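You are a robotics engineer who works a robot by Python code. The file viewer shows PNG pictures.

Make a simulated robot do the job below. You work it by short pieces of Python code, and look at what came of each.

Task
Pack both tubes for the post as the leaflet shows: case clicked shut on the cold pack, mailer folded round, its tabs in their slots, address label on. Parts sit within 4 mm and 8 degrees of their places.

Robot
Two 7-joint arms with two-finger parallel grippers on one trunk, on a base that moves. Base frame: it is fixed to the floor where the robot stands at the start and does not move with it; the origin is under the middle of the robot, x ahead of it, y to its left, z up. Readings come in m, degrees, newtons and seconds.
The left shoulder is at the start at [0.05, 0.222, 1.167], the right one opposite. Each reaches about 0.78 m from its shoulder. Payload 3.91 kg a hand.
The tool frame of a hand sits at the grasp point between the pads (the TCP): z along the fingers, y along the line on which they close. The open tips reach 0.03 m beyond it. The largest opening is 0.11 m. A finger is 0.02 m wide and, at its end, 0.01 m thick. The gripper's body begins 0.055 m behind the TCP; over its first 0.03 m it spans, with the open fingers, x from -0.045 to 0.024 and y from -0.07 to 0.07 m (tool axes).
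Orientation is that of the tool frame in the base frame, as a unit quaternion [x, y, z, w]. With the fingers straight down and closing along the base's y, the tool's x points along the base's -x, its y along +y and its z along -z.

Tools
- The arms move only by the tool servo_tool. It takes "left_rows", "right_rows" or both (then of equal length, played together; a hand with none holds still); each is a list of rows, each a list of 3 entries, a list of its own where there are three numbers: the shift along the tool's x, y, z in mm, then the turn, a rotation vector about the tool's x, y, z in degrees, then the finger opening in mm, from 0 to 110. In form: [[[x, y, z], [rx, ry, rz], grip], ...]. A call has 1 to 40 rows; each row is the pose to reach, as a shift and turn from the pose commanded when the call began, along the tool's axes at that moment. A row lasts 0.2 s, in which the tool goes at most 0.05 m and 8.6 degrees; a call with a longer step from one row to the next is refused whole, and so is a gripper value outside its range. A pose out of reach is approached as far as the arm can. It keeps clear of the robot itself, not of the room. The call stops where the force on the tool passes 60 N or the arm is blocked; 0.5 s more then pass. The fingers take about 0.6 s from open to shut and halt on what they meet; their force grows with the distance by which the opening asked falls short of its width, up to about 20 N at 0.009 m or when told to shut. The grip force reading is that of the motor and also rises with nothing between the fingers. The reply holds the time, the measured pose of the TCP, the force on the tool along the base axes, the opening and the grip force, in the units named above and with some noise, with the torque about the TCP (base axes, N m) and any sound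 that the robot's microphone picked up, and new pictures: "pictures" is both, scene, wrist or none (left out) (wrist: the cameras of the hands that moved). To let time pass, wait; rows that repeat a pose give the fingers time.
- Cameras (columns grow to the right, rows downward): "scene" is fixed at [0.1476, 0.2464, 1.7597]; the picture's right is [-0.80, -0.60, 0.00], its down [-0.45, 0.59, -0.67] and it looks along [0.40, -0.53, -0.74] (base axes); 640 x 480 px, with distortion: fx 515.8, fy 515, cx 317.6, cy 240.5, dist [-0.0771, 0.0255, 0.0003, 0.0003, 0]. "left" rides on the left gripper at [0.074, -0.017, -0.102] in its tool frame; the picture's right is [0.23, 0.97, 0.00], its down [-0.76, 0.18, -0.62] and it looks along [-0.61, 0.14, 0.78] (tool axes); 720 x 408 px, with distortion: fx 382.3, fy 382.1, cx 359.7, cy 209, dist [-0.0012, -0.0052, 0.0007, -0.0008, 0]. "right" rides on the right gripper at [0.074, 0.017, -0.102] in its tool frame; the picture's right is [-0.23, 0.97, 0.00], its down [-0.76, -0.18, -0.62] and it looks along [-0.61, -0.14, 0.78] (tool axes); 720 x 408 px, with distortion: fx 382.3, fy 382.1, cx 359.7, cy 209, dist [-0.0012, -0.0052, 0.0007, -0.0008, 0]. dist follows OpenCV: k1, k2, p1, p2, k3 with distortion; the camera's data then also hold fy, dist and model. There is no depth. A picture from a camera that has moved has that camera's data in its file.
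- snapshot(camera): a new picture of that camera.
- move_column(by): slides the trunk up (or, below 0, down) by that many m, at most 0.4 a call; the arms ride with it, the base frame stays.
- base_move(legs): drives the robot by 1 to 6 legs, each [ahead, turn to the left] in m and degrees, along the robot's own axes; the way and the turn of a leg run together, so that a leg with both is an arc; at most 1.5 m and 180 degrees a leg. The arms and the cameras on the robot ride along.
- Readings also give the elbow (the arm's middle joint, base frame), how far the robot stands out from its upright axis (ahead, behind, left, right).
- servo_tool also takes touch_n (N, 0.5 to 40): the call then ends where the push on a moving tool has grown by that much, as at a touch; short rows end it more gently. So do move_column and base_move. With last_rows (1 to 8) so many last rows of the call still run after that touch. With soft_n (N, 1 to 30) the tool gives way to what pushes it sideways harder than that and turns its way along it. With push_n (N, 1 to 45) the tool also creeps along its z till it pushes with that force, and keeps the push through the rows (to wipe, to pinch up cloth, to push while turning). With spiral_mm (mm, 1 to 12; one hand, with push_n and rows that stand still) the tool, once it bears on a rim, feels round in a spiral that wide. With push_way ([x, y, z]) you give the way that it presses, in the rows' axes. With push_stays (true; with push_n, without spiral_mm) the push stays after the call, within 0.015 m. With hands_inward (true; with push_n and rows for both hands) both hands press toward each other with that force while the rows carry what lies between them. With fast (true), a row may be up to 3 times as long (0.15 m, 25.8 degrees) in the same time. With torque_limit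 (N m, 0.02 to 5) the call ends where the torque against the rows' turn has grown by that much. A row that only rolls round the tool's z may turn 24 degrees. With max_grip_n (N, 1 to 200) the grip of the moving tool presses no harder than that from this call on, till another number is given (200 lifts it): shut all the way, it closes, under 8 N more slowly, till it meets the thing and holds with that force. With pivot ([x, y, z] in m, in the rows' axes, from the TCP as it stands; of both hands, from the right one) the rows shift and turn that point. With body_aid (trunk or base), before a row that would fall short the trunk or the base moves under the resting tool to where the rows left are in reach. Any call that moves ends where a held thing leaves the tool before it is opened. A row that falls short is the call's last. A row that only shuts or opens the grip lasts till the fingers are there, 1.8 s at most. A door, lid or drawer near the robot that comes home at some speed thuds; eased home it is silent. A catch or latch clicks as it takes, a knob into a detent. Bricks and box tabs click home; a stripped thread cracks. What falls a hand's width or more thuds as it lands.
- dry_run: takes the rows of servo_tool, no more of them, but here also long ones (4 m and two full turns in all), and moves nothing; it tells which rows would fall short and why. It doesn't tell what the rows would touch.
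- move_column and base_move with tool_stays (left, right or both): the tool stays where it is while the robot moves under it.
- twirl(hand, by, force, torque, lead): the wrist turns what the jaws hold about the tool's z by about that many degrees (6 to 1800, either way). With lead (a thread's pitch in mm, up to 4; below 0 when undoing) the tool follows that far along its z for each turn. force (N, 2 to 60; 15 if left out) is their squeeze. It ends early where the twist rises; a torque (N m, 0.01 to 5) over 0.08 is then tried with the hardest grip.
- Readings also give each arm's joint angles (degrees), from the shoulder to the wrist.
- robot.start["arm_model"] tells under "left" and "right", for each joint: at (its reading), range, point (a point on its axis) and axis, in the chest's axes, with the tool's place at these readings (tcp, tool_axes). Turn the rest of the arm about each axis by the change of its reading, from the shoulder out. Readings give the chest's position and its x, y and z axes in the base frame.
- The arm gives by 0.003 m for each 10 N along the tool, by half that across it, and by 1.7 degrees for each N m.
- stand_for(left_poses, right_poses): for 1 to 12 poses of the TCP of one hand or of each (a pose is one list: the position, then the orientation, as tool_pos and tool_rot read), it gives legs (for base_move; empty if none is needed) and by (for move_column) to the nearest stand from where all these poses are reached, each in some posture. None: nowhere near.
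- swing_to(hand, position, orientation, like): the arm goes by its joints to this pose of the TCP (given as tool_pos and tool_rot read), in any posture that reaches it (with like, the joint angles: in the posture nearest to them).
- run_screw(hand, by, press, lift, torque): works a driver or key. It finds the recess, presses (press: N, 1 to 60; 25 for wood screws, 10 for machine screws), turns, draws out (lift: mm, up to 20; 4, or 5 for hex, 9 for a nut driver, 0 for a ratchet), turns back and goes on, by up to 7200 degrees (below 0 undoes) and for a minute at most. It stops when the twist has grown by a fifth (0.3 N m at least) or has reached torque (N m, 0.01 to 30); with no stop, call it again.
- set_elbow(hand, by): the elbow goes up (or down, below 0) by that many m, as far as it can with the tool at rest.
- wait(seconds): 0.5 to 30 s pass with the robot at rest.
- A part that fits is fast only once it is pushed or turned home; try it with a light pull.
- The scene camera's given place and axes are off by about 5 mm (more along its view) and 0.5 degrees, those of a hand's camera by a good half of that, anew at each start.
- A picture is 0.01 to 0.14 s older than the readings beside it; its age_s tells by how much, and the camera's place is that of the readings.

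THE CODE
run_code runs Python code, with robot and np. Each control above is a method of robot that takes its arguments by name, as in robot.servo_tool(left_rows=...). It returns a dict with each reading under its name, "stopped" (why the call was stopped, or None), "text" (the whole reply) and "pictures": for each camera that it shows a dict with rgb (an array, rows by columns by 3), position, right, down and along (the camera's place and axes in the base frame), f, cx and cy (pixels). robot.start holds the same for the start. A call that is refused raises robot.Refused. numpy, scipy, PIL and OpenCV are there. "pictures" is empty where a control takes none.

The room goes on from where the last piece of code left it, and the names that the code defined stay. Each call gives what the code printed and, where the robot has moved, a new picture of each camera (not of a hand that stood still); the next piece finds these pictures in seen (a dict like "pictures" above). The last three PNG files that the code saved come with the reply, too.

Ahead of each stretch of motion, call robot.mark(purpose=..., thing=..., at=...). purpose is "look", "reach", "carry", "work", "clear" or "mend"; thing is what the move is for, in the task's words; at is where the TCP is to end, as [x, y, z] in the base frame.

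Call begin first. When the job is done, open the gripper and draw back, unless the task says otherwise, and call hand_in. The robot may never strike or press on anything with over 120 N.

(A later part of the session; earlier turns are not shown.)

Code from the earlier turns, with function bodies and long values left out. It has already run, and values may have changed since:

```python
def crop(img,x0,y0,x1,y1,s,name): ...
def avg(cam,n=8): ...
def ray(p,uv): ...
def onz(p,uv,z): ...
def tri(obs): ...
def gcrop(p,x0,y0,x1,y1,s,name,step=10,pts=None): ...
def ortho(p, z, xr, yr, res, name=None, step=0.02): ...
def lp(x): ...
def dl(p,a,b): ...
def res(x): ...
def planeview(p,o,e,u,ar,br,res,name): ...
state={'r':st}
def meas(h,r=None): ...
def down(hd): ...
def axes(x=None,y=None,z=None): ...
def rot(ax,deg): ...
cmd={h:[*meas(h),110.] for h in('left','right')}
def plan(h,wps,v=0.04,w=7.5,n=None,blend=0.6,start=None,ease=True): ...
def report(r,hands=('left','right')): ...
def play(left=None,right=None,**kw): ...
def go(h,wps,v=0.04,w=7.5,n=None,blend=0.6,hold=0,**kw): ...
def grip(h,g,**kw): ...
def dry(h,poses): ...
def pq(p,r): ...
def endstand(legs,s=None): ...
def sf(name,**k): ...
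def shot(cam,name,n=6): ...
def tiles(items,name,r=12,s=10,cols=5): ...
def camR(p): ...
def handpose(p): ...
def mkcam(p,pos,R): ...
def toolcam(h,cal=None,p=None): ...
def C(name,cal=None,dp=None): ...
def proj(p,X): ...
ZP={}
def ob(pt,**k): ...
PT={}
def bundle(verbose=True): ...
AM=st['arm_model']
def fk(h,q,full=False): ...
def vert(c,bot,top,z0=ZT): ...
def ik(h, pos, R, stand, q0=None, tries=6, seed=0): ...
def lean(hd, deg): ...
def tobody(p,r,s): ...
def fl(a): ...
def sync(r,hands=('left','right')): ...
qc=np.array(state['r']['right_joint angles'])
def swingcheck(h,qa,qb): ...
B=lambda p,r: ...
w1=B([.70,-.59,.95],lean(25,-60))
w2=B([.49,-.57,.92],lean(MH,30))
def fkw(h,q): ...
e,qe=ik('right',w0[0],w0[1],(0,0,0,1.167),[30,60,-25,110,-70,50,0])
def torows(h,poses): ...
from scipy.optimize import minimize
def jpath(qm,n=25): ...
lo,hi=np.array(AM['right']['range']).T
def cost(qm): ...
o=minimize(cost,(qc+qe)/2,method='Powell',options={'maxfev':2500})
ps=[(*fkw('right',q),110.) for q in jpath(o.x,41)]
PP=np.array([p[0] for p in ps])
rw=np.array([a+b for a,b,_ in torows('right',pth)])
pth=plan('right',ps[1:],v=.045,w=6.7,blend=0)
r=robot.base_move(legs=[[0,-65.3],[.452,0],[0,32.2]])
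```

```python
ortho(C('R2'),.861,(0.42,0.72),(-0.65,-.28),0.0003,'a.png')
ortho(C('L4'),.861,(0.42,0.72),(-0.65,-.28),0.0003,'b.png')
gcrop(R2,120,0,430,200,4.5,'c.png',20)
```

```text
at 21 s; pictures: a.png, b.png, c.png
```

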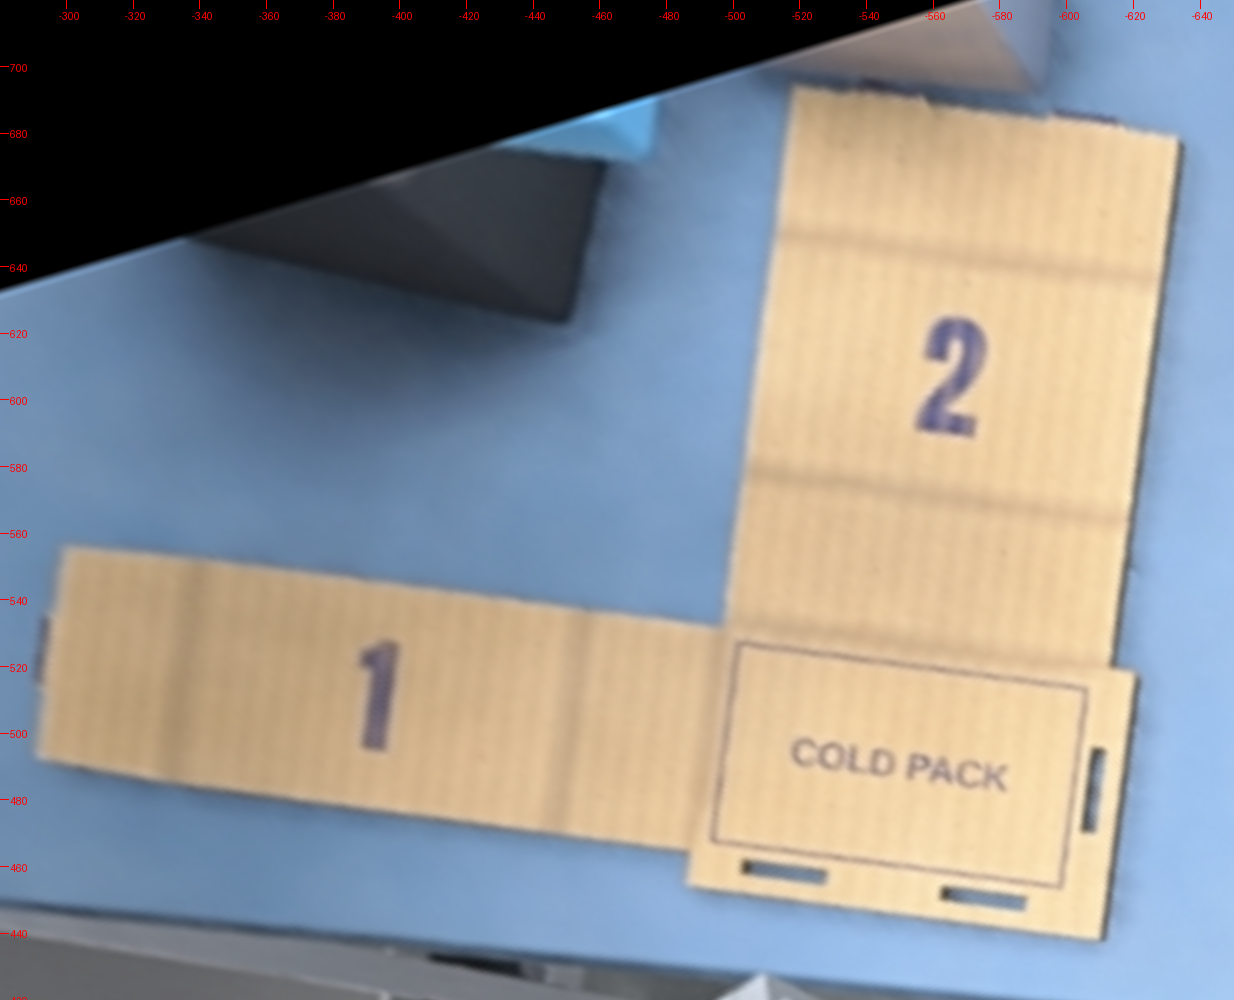

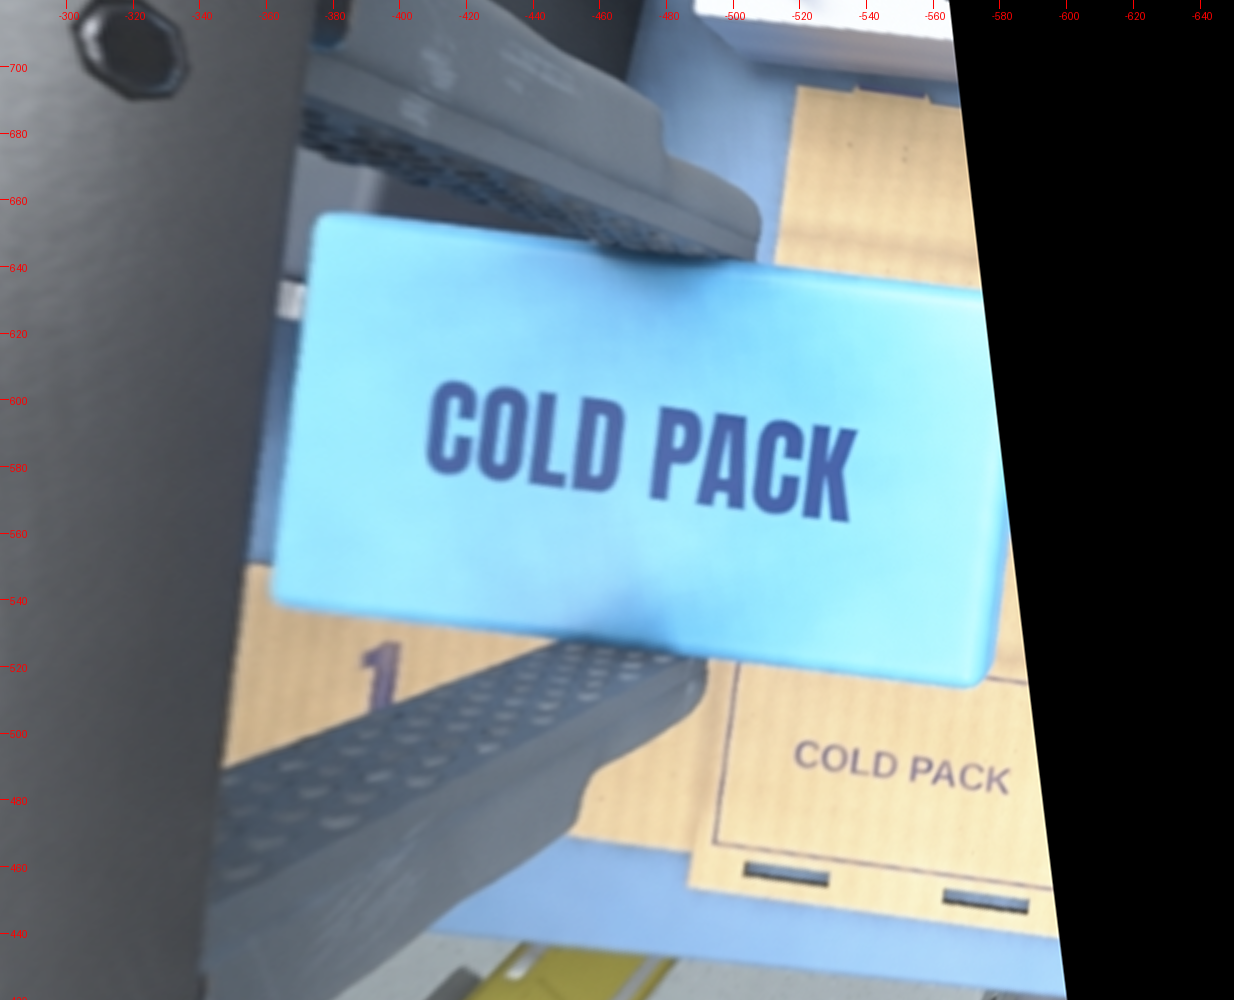

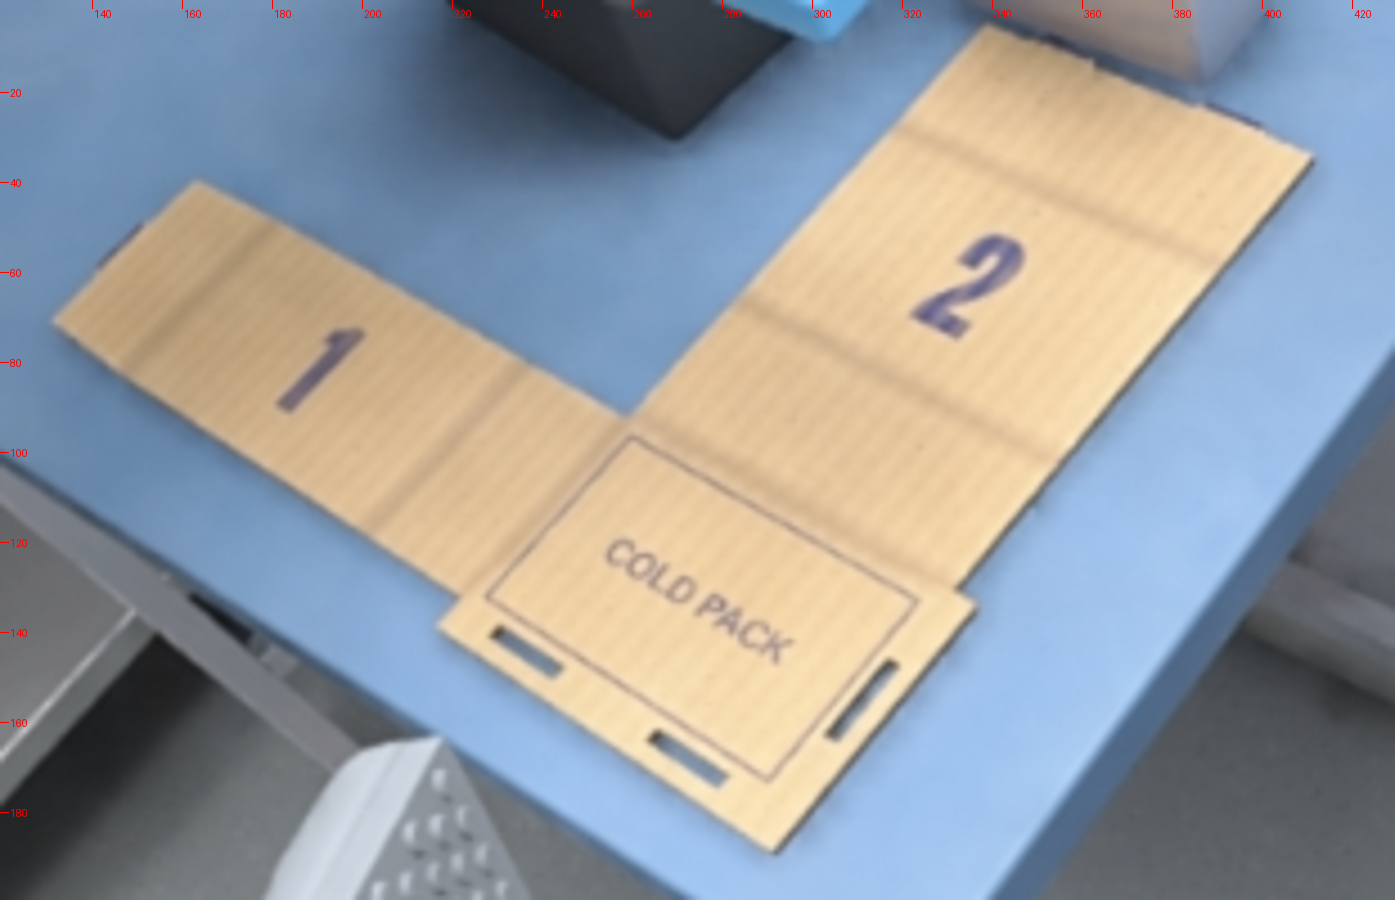

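```python
def o2p(n,uv,z,xr1,yr1,res): return tuple(proj(C(n),[[xr1-res*uv[1],yr1-res*uv[0],z]])[0])
f=lambda n,uv:o2p(n,uv,.861,.72,-.28,.0003)
ob('oFL',R2=f('R2',(737,642)),S0=(377.3,232.5));ob('oFR',R2=f('R2',(1087,689)),S0=(405.2,209.5));ob('oNR',R2=f('R2',(1061,887)),R0=(374.8,266.8));ob('oNL',R2=f('R2',(712,841)),L4=f('L4',(714,843)),R0=(455,261.3))
ob('bNL',R2=f('R2',(686,884)),L4=f('L4',(688,886)));ob('bNR',R2=f('R2',(1101,940)))
ob('f2L',R2=f('R2',(793,85)),L4=f('L4',(797,85)),S0=(325.3,199.5));ob('f2R',R2=f('R2',(1180,137)),S0=(355.8,177.3))
ob('f1n',R2=f('R2',(36,757)));ob('f1f',R2=f('R2',(63,545)))
for k in('oFL','oFR','oNR','oNL'):ZP[k]=('base',.0002)
for k in('f2L','f2R'):ZP[k]=('f2',.0003)
bundle()
MC=np.mean([PT[k] for k in('oFL','oFR','oNR','oNL')],0);d=PT['oFR']-PT['oFL']+PT['oNR']-PT['oNL'];MH=np.degrees(np.arctan2(d[1],d[0]));print(MC,MH)
def hv(hd): return np.array([np.cos(np.radians(hd)),np.sin(np.radians(hd)),0])
def M(u,v,z): return np.array([MC[0],MC[1],0])+u*hv(MH)+v*hv(MH+90)+[0,0,z]
def Minv(p): p=np.array(p)-[MC[0],MC[1],0];return np.stack([p@hv(MH),p@hv(MH+90),p[...,2]],-1)
assert np.linalg.norm(MC[:2]-[.4903,-.5501])<.002
robot.mark(purpose='carry',thing='cold pack',at=fl(M(-.0019,0,.8955)))
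go('left',[(M(-.0019,.01,.95),down(MH),None),(M(-.0019,0,.902),None,None,1.5)])
shot('right','R3');shot('left','L5')
P,R=handpose(L5);zt=P[2]-.0207;print(P,Minv(P))
cor=[M(a*.0515,b*.0287,zt) for a in(-1,1) for b in(-1,1)]
gcrop(R3,190,50,370,200,7,'a.png',20,proj(C('R3'),cor+[PT[k] for k in('oNR','bNR','bNL')]))
```

```text
left [-1.3  3.4 -3.4] [-0.28 -0.07 -0.17]
right [1.7 0.3 0.6] [-0.13  0.13 -0.37]
scene [ 3.3 -1.2  5.2] [-0.27  0.26  0.34]
g [ 30.4862   9.6695   1.136   23.0148 -63.3159  25.514   46.5333  21.8925
  56.0695 -54.0924] {'base': np.float64(0.8624), 'cp': np.float64(0.8713), 'f1': np.float64(0.8623), 'f2': np.float64(0.8631)}
{'prior': 1.6, 'tip0': 0.9, 'tip1': 0.9, 'tip2': 1.0, 'scrleft': 3.0, 'scrright': 2.3, 'dpL0': 0.5, 'dpL1': 0.3, 'dpL4': 0.3, 'dpR0': 0.3, 'dpR2': 0.2, 'L0': 0.5, 'L1': 0.3, 'L4': 0.3, 'R0': 0.7, 'R2': 0.5, 'S0': 1.1, 'S1': 0.6, 'z': 0.3}
f1n [ 0.4933 -0.2937  0.8622]
f1f [ 0.5558 -0.3023  0.8623]
bNL [ 0.4549 -0.4879  0.8624]
bNR [ 0.4384 -0.611   0.8623]
cNR [ 0.5164 -0.0705  0.8713]
cNL [0.5091 0.0316 0.8713]
cFL [0.5663 0.0358 0.8714]
oFL [ 0.5274 -0.503   0.8624]
oFR [ 0.5132 -0.6077  0.8624]
oNR [ 0.4542 -0.5998  0.8624]
oNL [ 0.4678 -0.4955  0.8624]
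f2L [ 0.6933 -0.5204  0.8631]
f2R [ 0.6777 -0.6356  0.8631]
[ 0.4906 -0.5515  0.8624] -97.56923216510407
t 23.1 stopped: None {"left joints allow a turn about the tool's z of": [200.0, -160.0]}
  left [ 0.4903 -0.5509  0.9022] err mm [-0.6 -1.3  0.2] deg [-0.2  0.4  0. ] F [-0.7, 0.1, 0.7] T [-0.01, 0.01, -0.03] open 0.0572 20.4 q [108.6, 13.5, -123.6, 115.7, -84.4, 56.4, 29.7]
R3 cam in tool [ 0.0735  0.0175 -0.1024] [-0.6078 -0.1418  0.7814]
L5 cam in tool [ 0.073  -0.0171 -0.1035] [-0.6081  0.1377  0.7818]
[ 0.4906 -0.5501  0.9028] [-0.0014 -0.0002  0.9028]
at 23 s; pictures: scene, left, a.png
```

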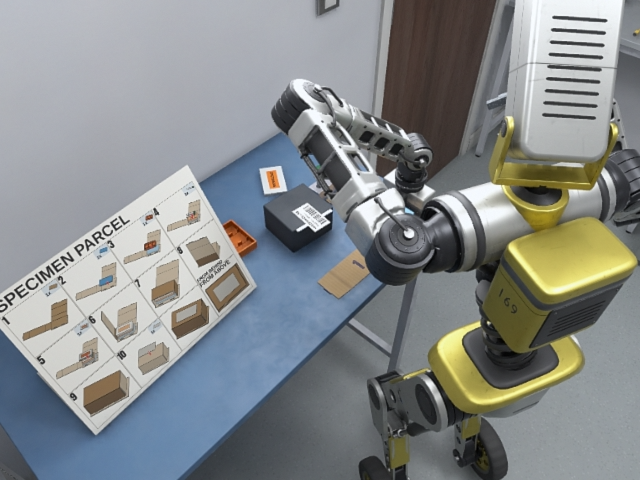

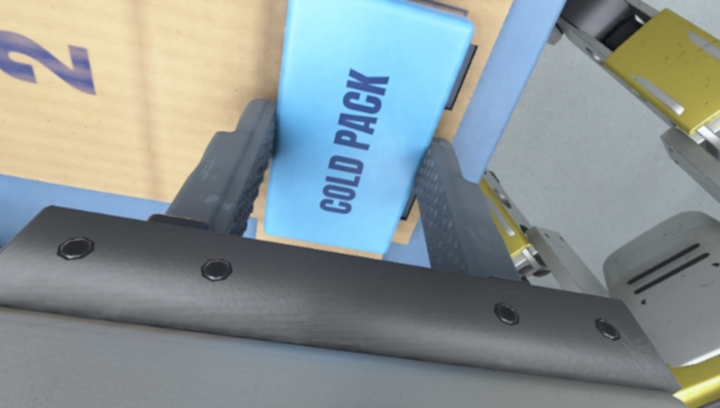

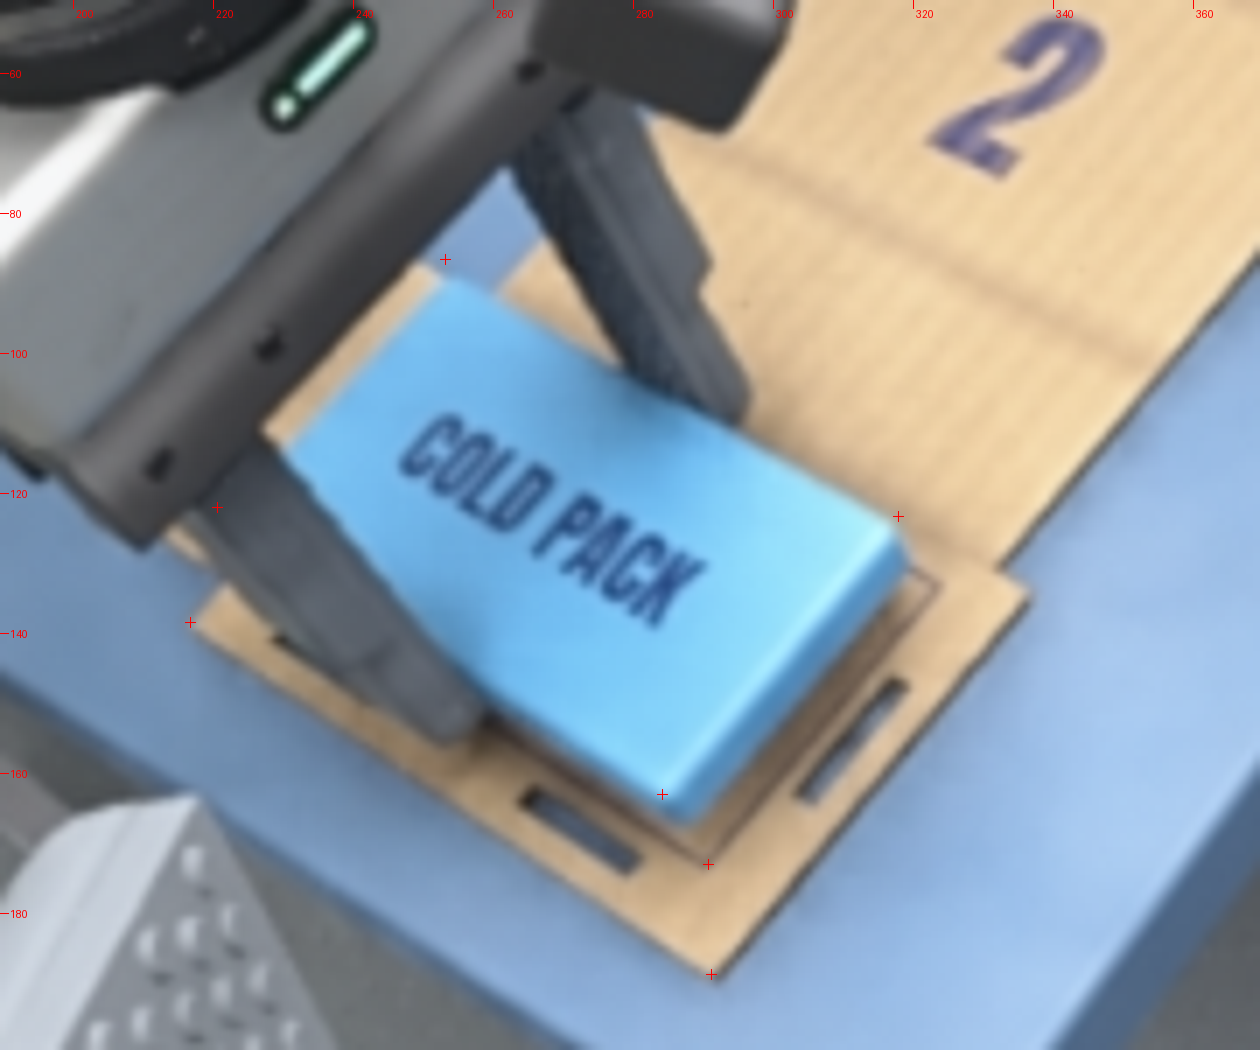

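```python
go('left',[(M(-.0019,0,.8925),None,None)],v=.003,touch_n=3)
shot('right','R4');shot('left','L6')
P,R=handpose(L6);zt=P[2]-.0207;print(P,Minv(P))
cor=[M(a*.0515,b*.0287,zt) for a in(-1,1) for b in(-1,1)]
gcrop(R4,190,50,370,200,7,'a.png',20,proj(C('R4'),cor+[PT[k] for k in('oNR','bNR','bNL')]))
```

```text
t 24.8 stopped: stopped in row 5 (left hand): the force on the tool changed by as much as was asked; the commanded pose now lies on the row's line, as far along as the tool got {"left joints allow a turn about the tool's z of": [200.0, -160.0], 'stopped in row 5 (left hand)': "the force on the tool changed by as much as was asked; the commanded pose now lies on the row's line, as far along as the tool got"}
  left [ 0.4911 -0.5498  0.895 ] err mm [0. 0. 0.] deg [0. 0. 0.] F [-0.4, 0.4, 1.1] T [0.05, -0.02, -0.02] open 0.0572 19.8 q [107.7, 13.1, -124.2, 115.4, -85.6, 55.9, 30.3]
R4 cam in tool [ 0.0736  0.0176 -0.1023] [-0.608  -0.1421  0.7811]
L6 cam in tool [ 0.0745 -0.0163 -0.1025] [-0.6059  0.1407  0.7831]
[ 0.4907 -0.5498  0.8951] [-0.0017 -0.0002  0.8951]
at 25 s; pictures: scene, left, a.png
```

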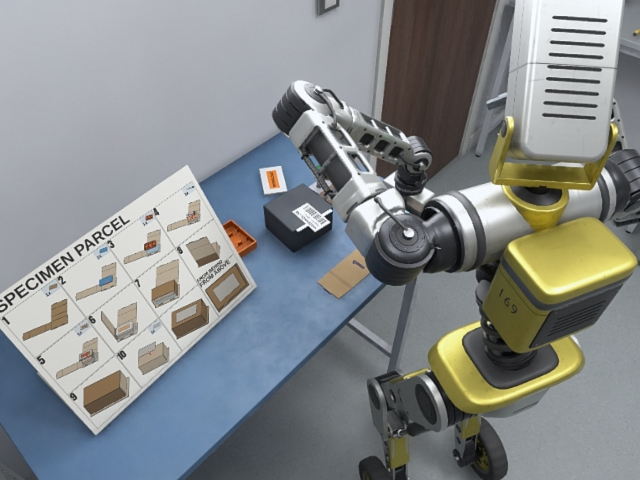

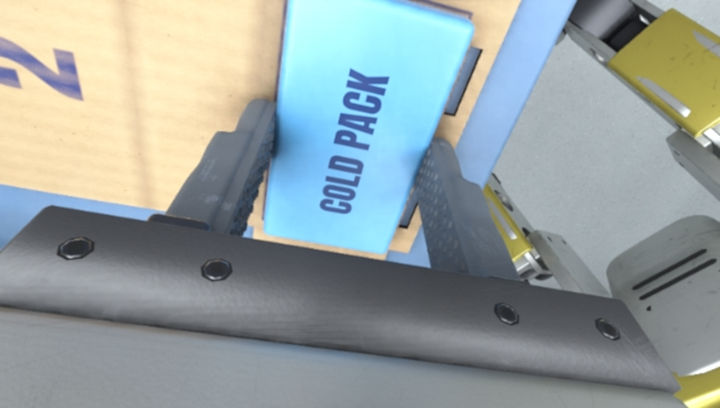

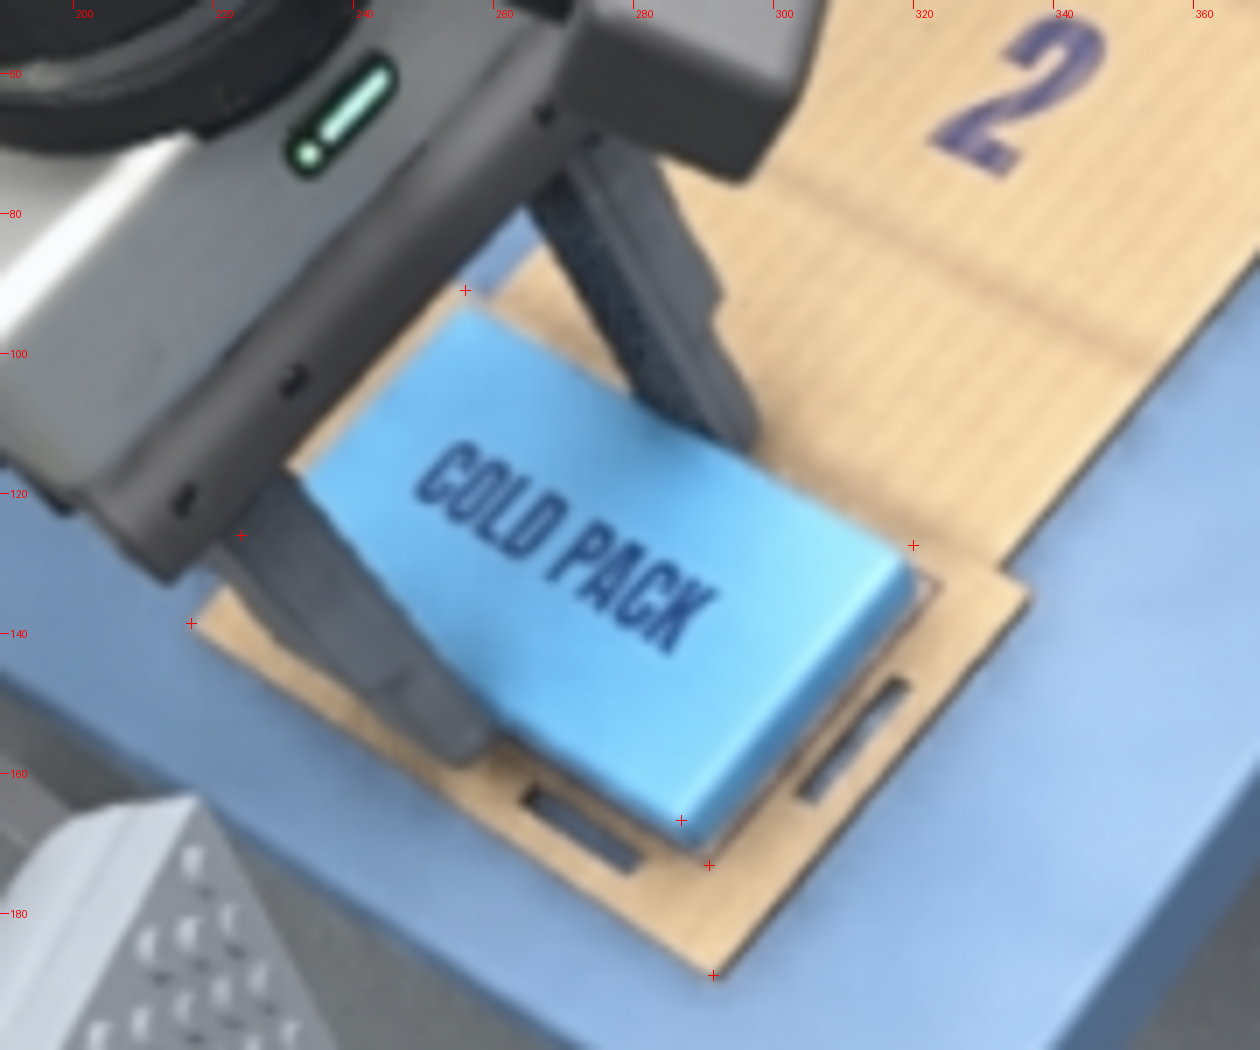

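```python
robot.mark(purpose='clear',thing='cold pack',at=fl(M(-.002,0,.96)))
grip('left',72)
robot.mark(purpose='reach',thing='case',at=[.778,-.311,.897])
go('left',[(M(-.002,0,.97),down(MH),None),([.56,-.49,1.03],down(-125),None),([.72,-.335,1.03],down(171.4),None)])
shot('left','L7');shot('right','R5');shot('scene','S5');print(state['r']['left_elbow'])
```

```text
t 25.3 stopped: None {'left_mean force': [-0.13, 0.44, 0.0], 'right_mean force': [0.02, 0.34, -0.18], "left joints allow a turn about the tool's z of": [200.0, -160.0]}
  left [ 0.4911 -0.5498  0.8949] err mm [ 0.   0.  -0.1] deg [0. 0. 0.] F [0.5, -0.7, 0.3] T [0.0, 0.01, 0.0] open 0.0722 0.0 q [107.7, 13.0, -124.2, 115.4, -85.5, 55.9, 30.3]
t 28.9 stopped: None {"left joints allow a turn about the tool's z of": [50.0, -290.0]}
  left [ 0.7201 -0.3353  1.0293] err mm [ 0.1 -0.3 -0.7] deg [-0.2  0.1  0.1] F [0.4, 0.4, 0.1] T [-0.02, -0.03, -0.01] open 0.0722 0.0 q [118.8, 68.5, -115.0, 107.0, -79.3, 88.8, -120.0]
L7 cam in tool [ 0.0735 -0.0166 -0.1028] [-0.6072  0.1398  0.7821]
R5 cam in tool [ 0.0735  0.0175 -0.1024] [-0.608  -0.1419  0.7812]
[0.5953, -0.0741, 1.2224]
at 29 s; pictures: scene, left
```

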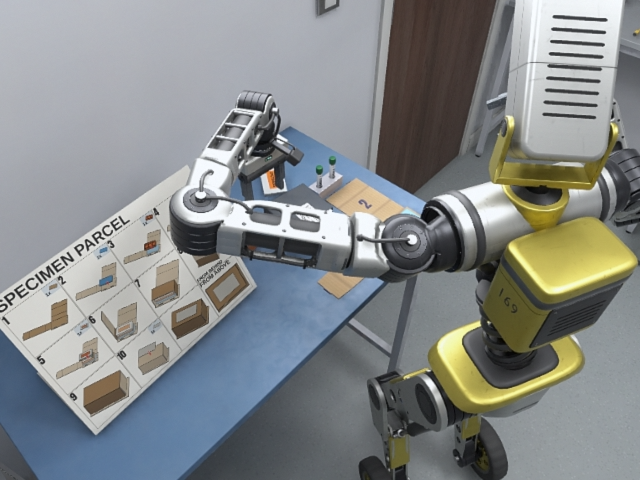

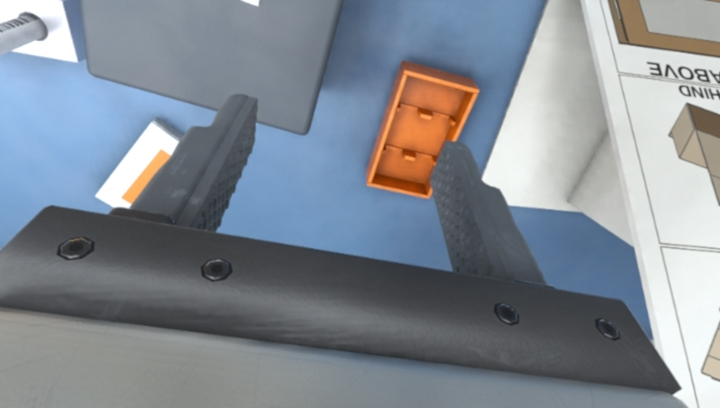

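```python
gcrop(L7,355,50,495,205,8,'a.png')
ortho(C('L7'),.881,(0.71,0.86),(-0.34,-.2),0.00015,'b.png',.01)
gcrop(R5,190,50,370,200,6,'c.png',20)
print(tri([(C('S2'),(256.7,286)),(C('R1'),(677,147))]))
```

```text
(array([ 0.6511, -0.2137,  0.8649]), [array([-0.1, -0.1]), array([-0.4,  0.2])])
at 29 s; pictures: a.png, b.png, c.png
```

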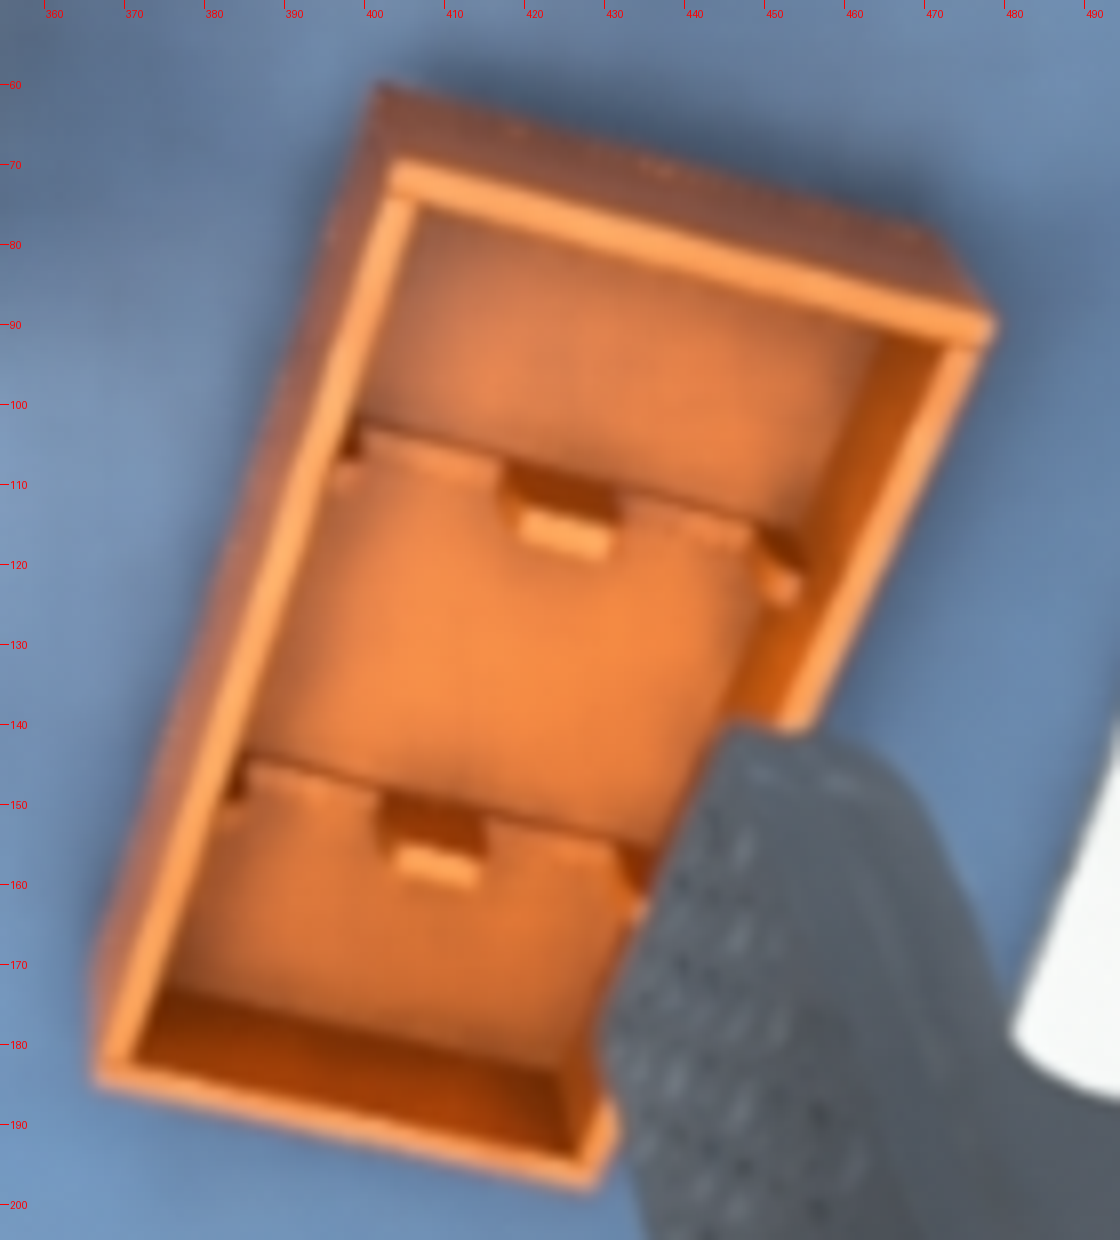

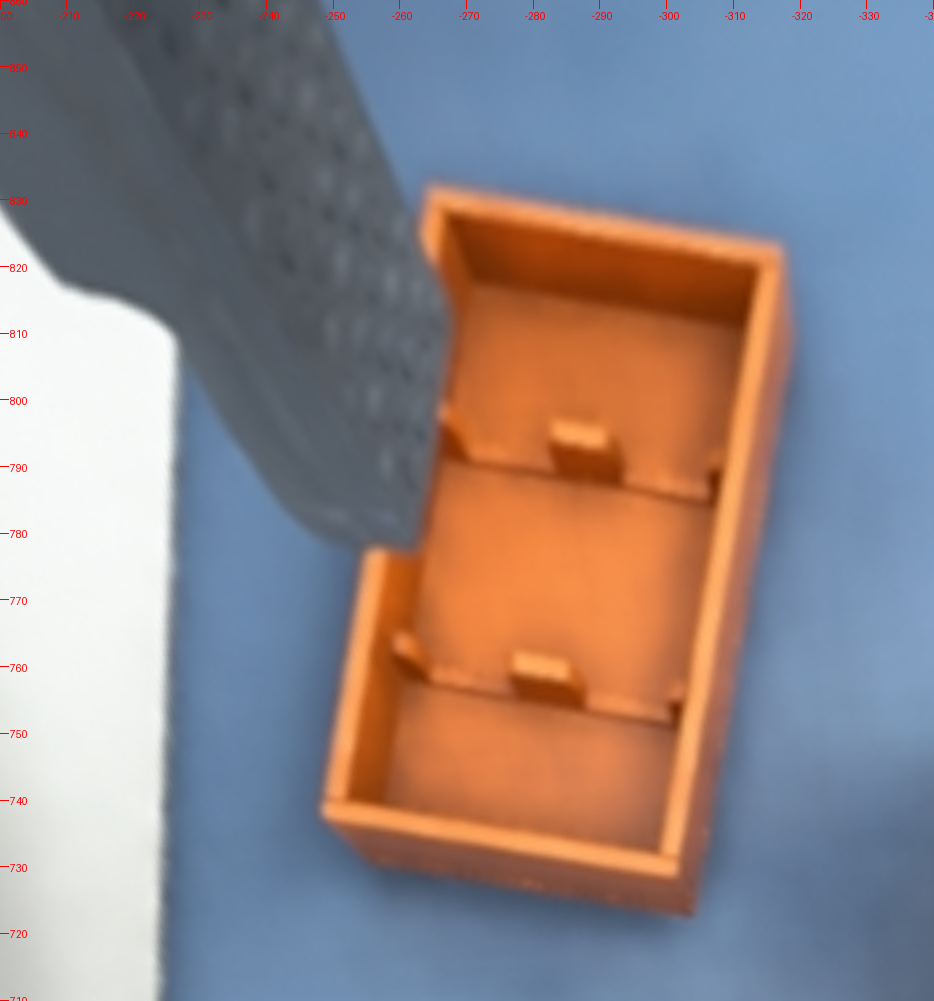

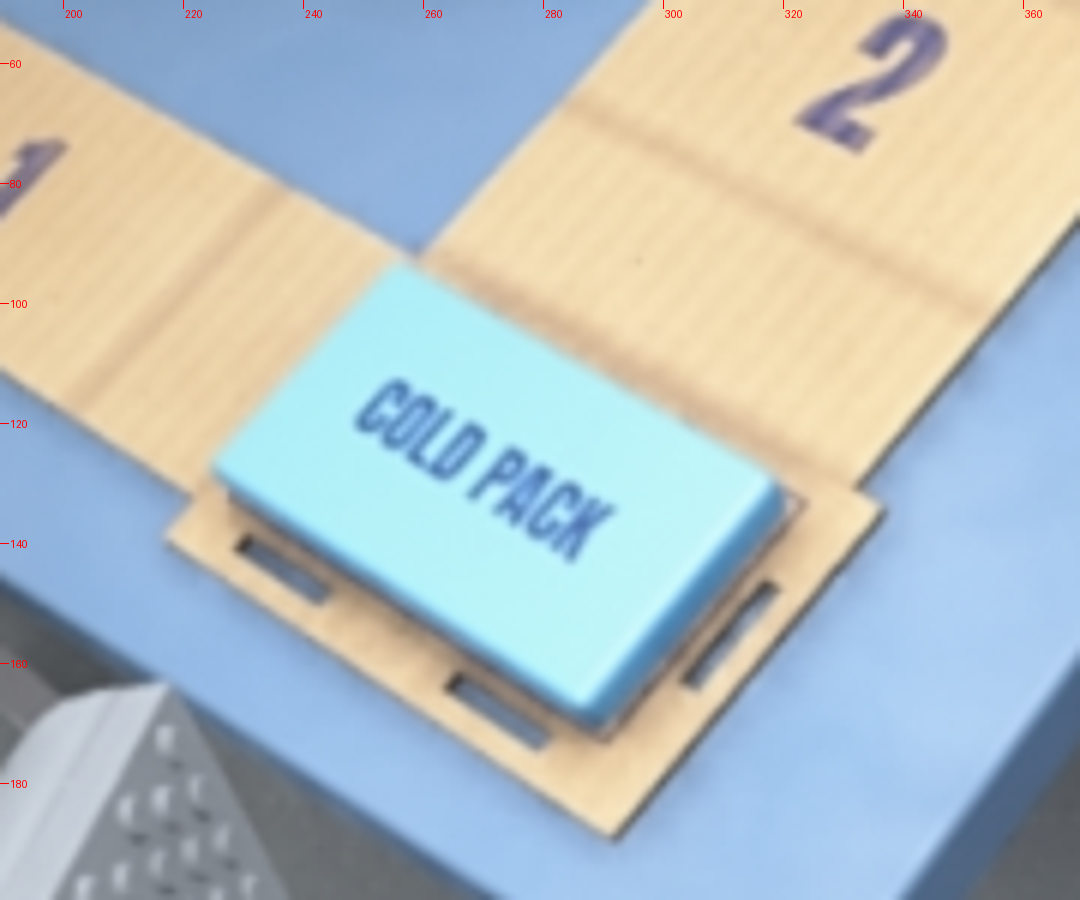

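```python
ZT=.860;c=C('L7')
print(vert(c,(401.3,59.5),(403.3,68.7),ZT),vert(c,(471,78),(479.3,89),ZT))
print(tri([(c,(403.3,68.7)),(C('S2'),(256,240))]),tri([(c,(365.8,184.8)),(C('S2'),(230.5,219))]))
T=onz(c,[(403.3,68.7),(479.3,89),(428.7,198.7),(365.8,184.8)],.8815);print(T,T.mean(0),[np.linalg.norm(T[i]-T[i-1]) for i in range(4)])
d=T[0]-T[3]+T[1]-T[2];TH=np.degrees(np.arctan2(d[1],d[0]));TC=T.mean(0);print(TH)
def onplane(c,uv,o,n):
    d=ray(c,uv);return c['position']+d*(((np.array(o)-c['position'])@n)/(d@n))[:,None]
o=np.array([.6511,-.2137,.8649])
E=onplane(c,[(599,0),(693,407),(580,0),(665,370)],o,hv(88.3));print(E,onplane(C('S2'),[(187,164.5)],o,hv(88.3)))
top=onplane(C('S2'),[(187,164.5)],o,hv(88.3))[0]
LP=np.array([o+a*(top-o)+b*hv(88.3) for a in np.linspace(0,1,40) for b in np.linspace(0,.42,40)])
def stand(): r=state['r'];return (*r['chest position'][:2],r['robot x, y, heading'][2],r['chest position'][2])
def armpts(h,q):
    s=stand();return rot([0,0,1],s[2]).apply(fk(h,q,True)[2])+[s[0],s[1],s[3]]
gp=TC+hv(TH+90)*.0255;print(gp)
for p,r in[([gp[0],gp[1],.9],down(TH)),([gp[0],gp[1],.95],down(TH))]:
  for q0 in(state['r']['left_joint angles'],[92,70,-109,95,-89,73,-134]):
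    e,q=ik('left',p,r,stand(),q0);A=armpts('left',q);seg=np.linspace(A[3],A[5],20)
    print(e,q,A[3],A[5],np.linalg.norm(seg[:,None]-LP,axis=2).min(1).round(3)[::3])
```

```text
(array([ 0.7286, -0.3013,  0.86  ]), np.float64(0.879), np.float64(0.5)) (array([ 0.7372, -0.2491,  0.86  ]), np.float64(0.8822), np.float64(1.0))
(array([ 0.7279, -0.302 ,  0.8826]), [array([0.1, 0.5]), array([0.1, 0.1])]) (array([ 0.8231, -0.3176,  0.8803]), [array([-0. , -0.3]), array([-0.1, -0.1])])
[[ 0.728  -0.302   0.8815]
 [ 0.737  -0.2484  0.8815]
 [ 0.8321 -0.2642  0.8815]
 [ 0.8226 -0.3177  0.8815]] [ 0.7799 -0.2831  0.8815] [np.float64(0.09595222138862032), np.float64(0.054361976396200336), np.float64(0.0964306513142288), np.float64(0.054276502242399216)]
170.54821251217746
[[ 0.673  -0.2143  0.9197]
 [ 0.7655 -0.2171  1.0781]
 [ 0.6761 -0.2144  0.9017]
 [ 0.767  -0.2171  1.0644]] [[ 0.8012 -0.2182  1.1251]]
[ 0.7757 -0.3082  0.8815]
0.0 [ 100.   67. -118.   93.  -87.   71. -132.] [ 0.612  -0.0866  1.1812] [ 0.7769 -0.3049  1.0888] [0.195 0.165 0.134 0.103 0.073 0.06  0.077]
0.0 [  93.   68. -108.   93.  -90.   74. -132.] [ 0.6105 -0.0836  1.168 ] [ 0.7772 -0.3068  1.0924] [0.19  0.16  0.131 0.101 0.072 0.06  0.079]
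0.0 [ 108.   68. -118.   95.  -84.   78. -132.] [ 0.6068 -0.0806  1.198 ] [ 0.7759 -0.3077  1.1415] [0.208 0.18  0.151 0.123 0.095 0.079 0.087]
0.0 [  95.   70. -101.   95.  -89.   83. -132.] [ 0.605  -0.0752  1.1741] [ 0.7763 -0.3054  1.1423] [0.198 0.171 0.144 0.118 0.091 0.076 0.085]
at 29 s; pictures: none, as the robot has not moved
```

```python
Rg=lean(TH,10);Pg=np.array([gp[0],gp[1],.869])-Rg.apply([0,0,.03])
e,q=ik('left',Pg,Rg,stand(),state['r']['left_joint angles']);A=armpts('left',q);print(q,np.linalg.norm(np.linspace(A[3],A[5],20)[:,None]-LP,axis=2).min())
robot.mark(purpose='reach',thing='case',at=fl(Pg))
go('left',[(Pg+[0,0,.045],Rg,24),(Pg,None,None,2)])
shot('left','L8');print(state['r']['left_elbow'])
```

```text
[ 102.   71. -120.  103. -100.   65. -122.] 0.07872074377611045
t 30.7 stopped: None {"left joints allow a turn about the tool's z of": [50.0, -290.0]}
  left [ 0.7701 -0.3081  0.8972] err mm [-0.5 -0.7 -1.3] deg [ 0.  -0.1  0. ] F [0.6, 0.6, 1.4] T [-0.01, 0.02, -0.01] open 0.0241 0.1 q [104.2, 70.7, -122.7, 103.3, -98.8, 64.6, -122.5]
L8 cam in tool [ 0.0749 -0.0174 -0.1045] [-0.6073  0.1393  0.7822]
[0.5974, -0.0707, 1.1857]
at 31 s; pictures: scene, left
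```

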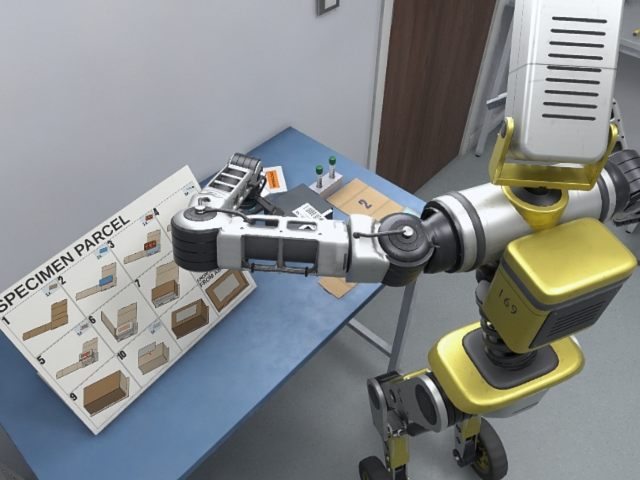

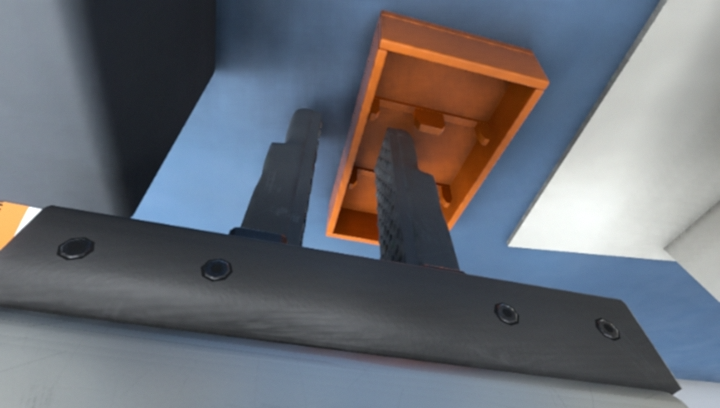

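```python
grip('left',0)
shot('left','L9')
gcrop(L8,315,0,560,255,4.5,'a.png',20)
Rz=rot([0,0,1],MH-TH)
Pp=M(0,0,.8743+.0215)+Rz.apply(Pg-TC);Rp=Rz*Rg;print(Minv(Pp))
assert .001<state['r']['left_opening']<.005
robot.mark(purpose='carry',thing='case',at=fl(Pp))
go('left',[(Pg+[-.01,0,.1],None,None),([.70,-.345,1.02],lean(TH+12,10),None),(Pp+[.03,.03,.09],lean(MH-6,10),None),(Pp+[0,0,.012],Rp,None,1.3)])
shot('left','L10');shot('right','R6')
gcrop(R6,190,50,370,200,6,'c.png',20)
```

```text
t 31.2 stopped: None {'left_mean force': [-0.09, -0.04, -0.19], 'right_mean force': [0.19, 0.28, 0.01], "left joints allow a turn about the tool's z of": [50.0, -290.0]}
  left [ 0.7701 -0.3081  0.8971] err mm [-0.5 -0.7 -1.4] deg [-0.1 -0.1 -0.1] F [0.6, -0.7, -0.6] T [0.01, 0.0, 0.01] open 0.0018 19.8 q [104.2, 70.7, -122.7, 103.4, -98.8, 64.6, -122.5]
L9 cam in tool [ 0.0748 -0.0177 -0.1045] [-0.607   0.1421  0.7819]
[0.0052 0.0255 0.9128]
t 35.4 stopped: None {"left joints allow a turn about the tool's z of": [190.0, -170.0]}
  left [ 0.5136 -0.5614  0.9238] err mm [-1.6 -1.4 -1. ] deg [ 0.2  0.  -0.2] F [-0.8, 0.3, -0.6] T [-0.03, 0.01, -0.03] open 0.002 19.6 q [101.5, 13.1, -112.8, 104.5, -79.5, 77.4, 21.2]
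L10 cam in tool [ 0.0731 -0.0182 -0.1031] [-0.6084  0.1425  0.7807]
R6 cam in tool [ 0.0734  0.0174 -0.1026] [-0.6065 -0.1408  0.7826]
at 35 s; pictures: scene, left, a.png, c.png
```

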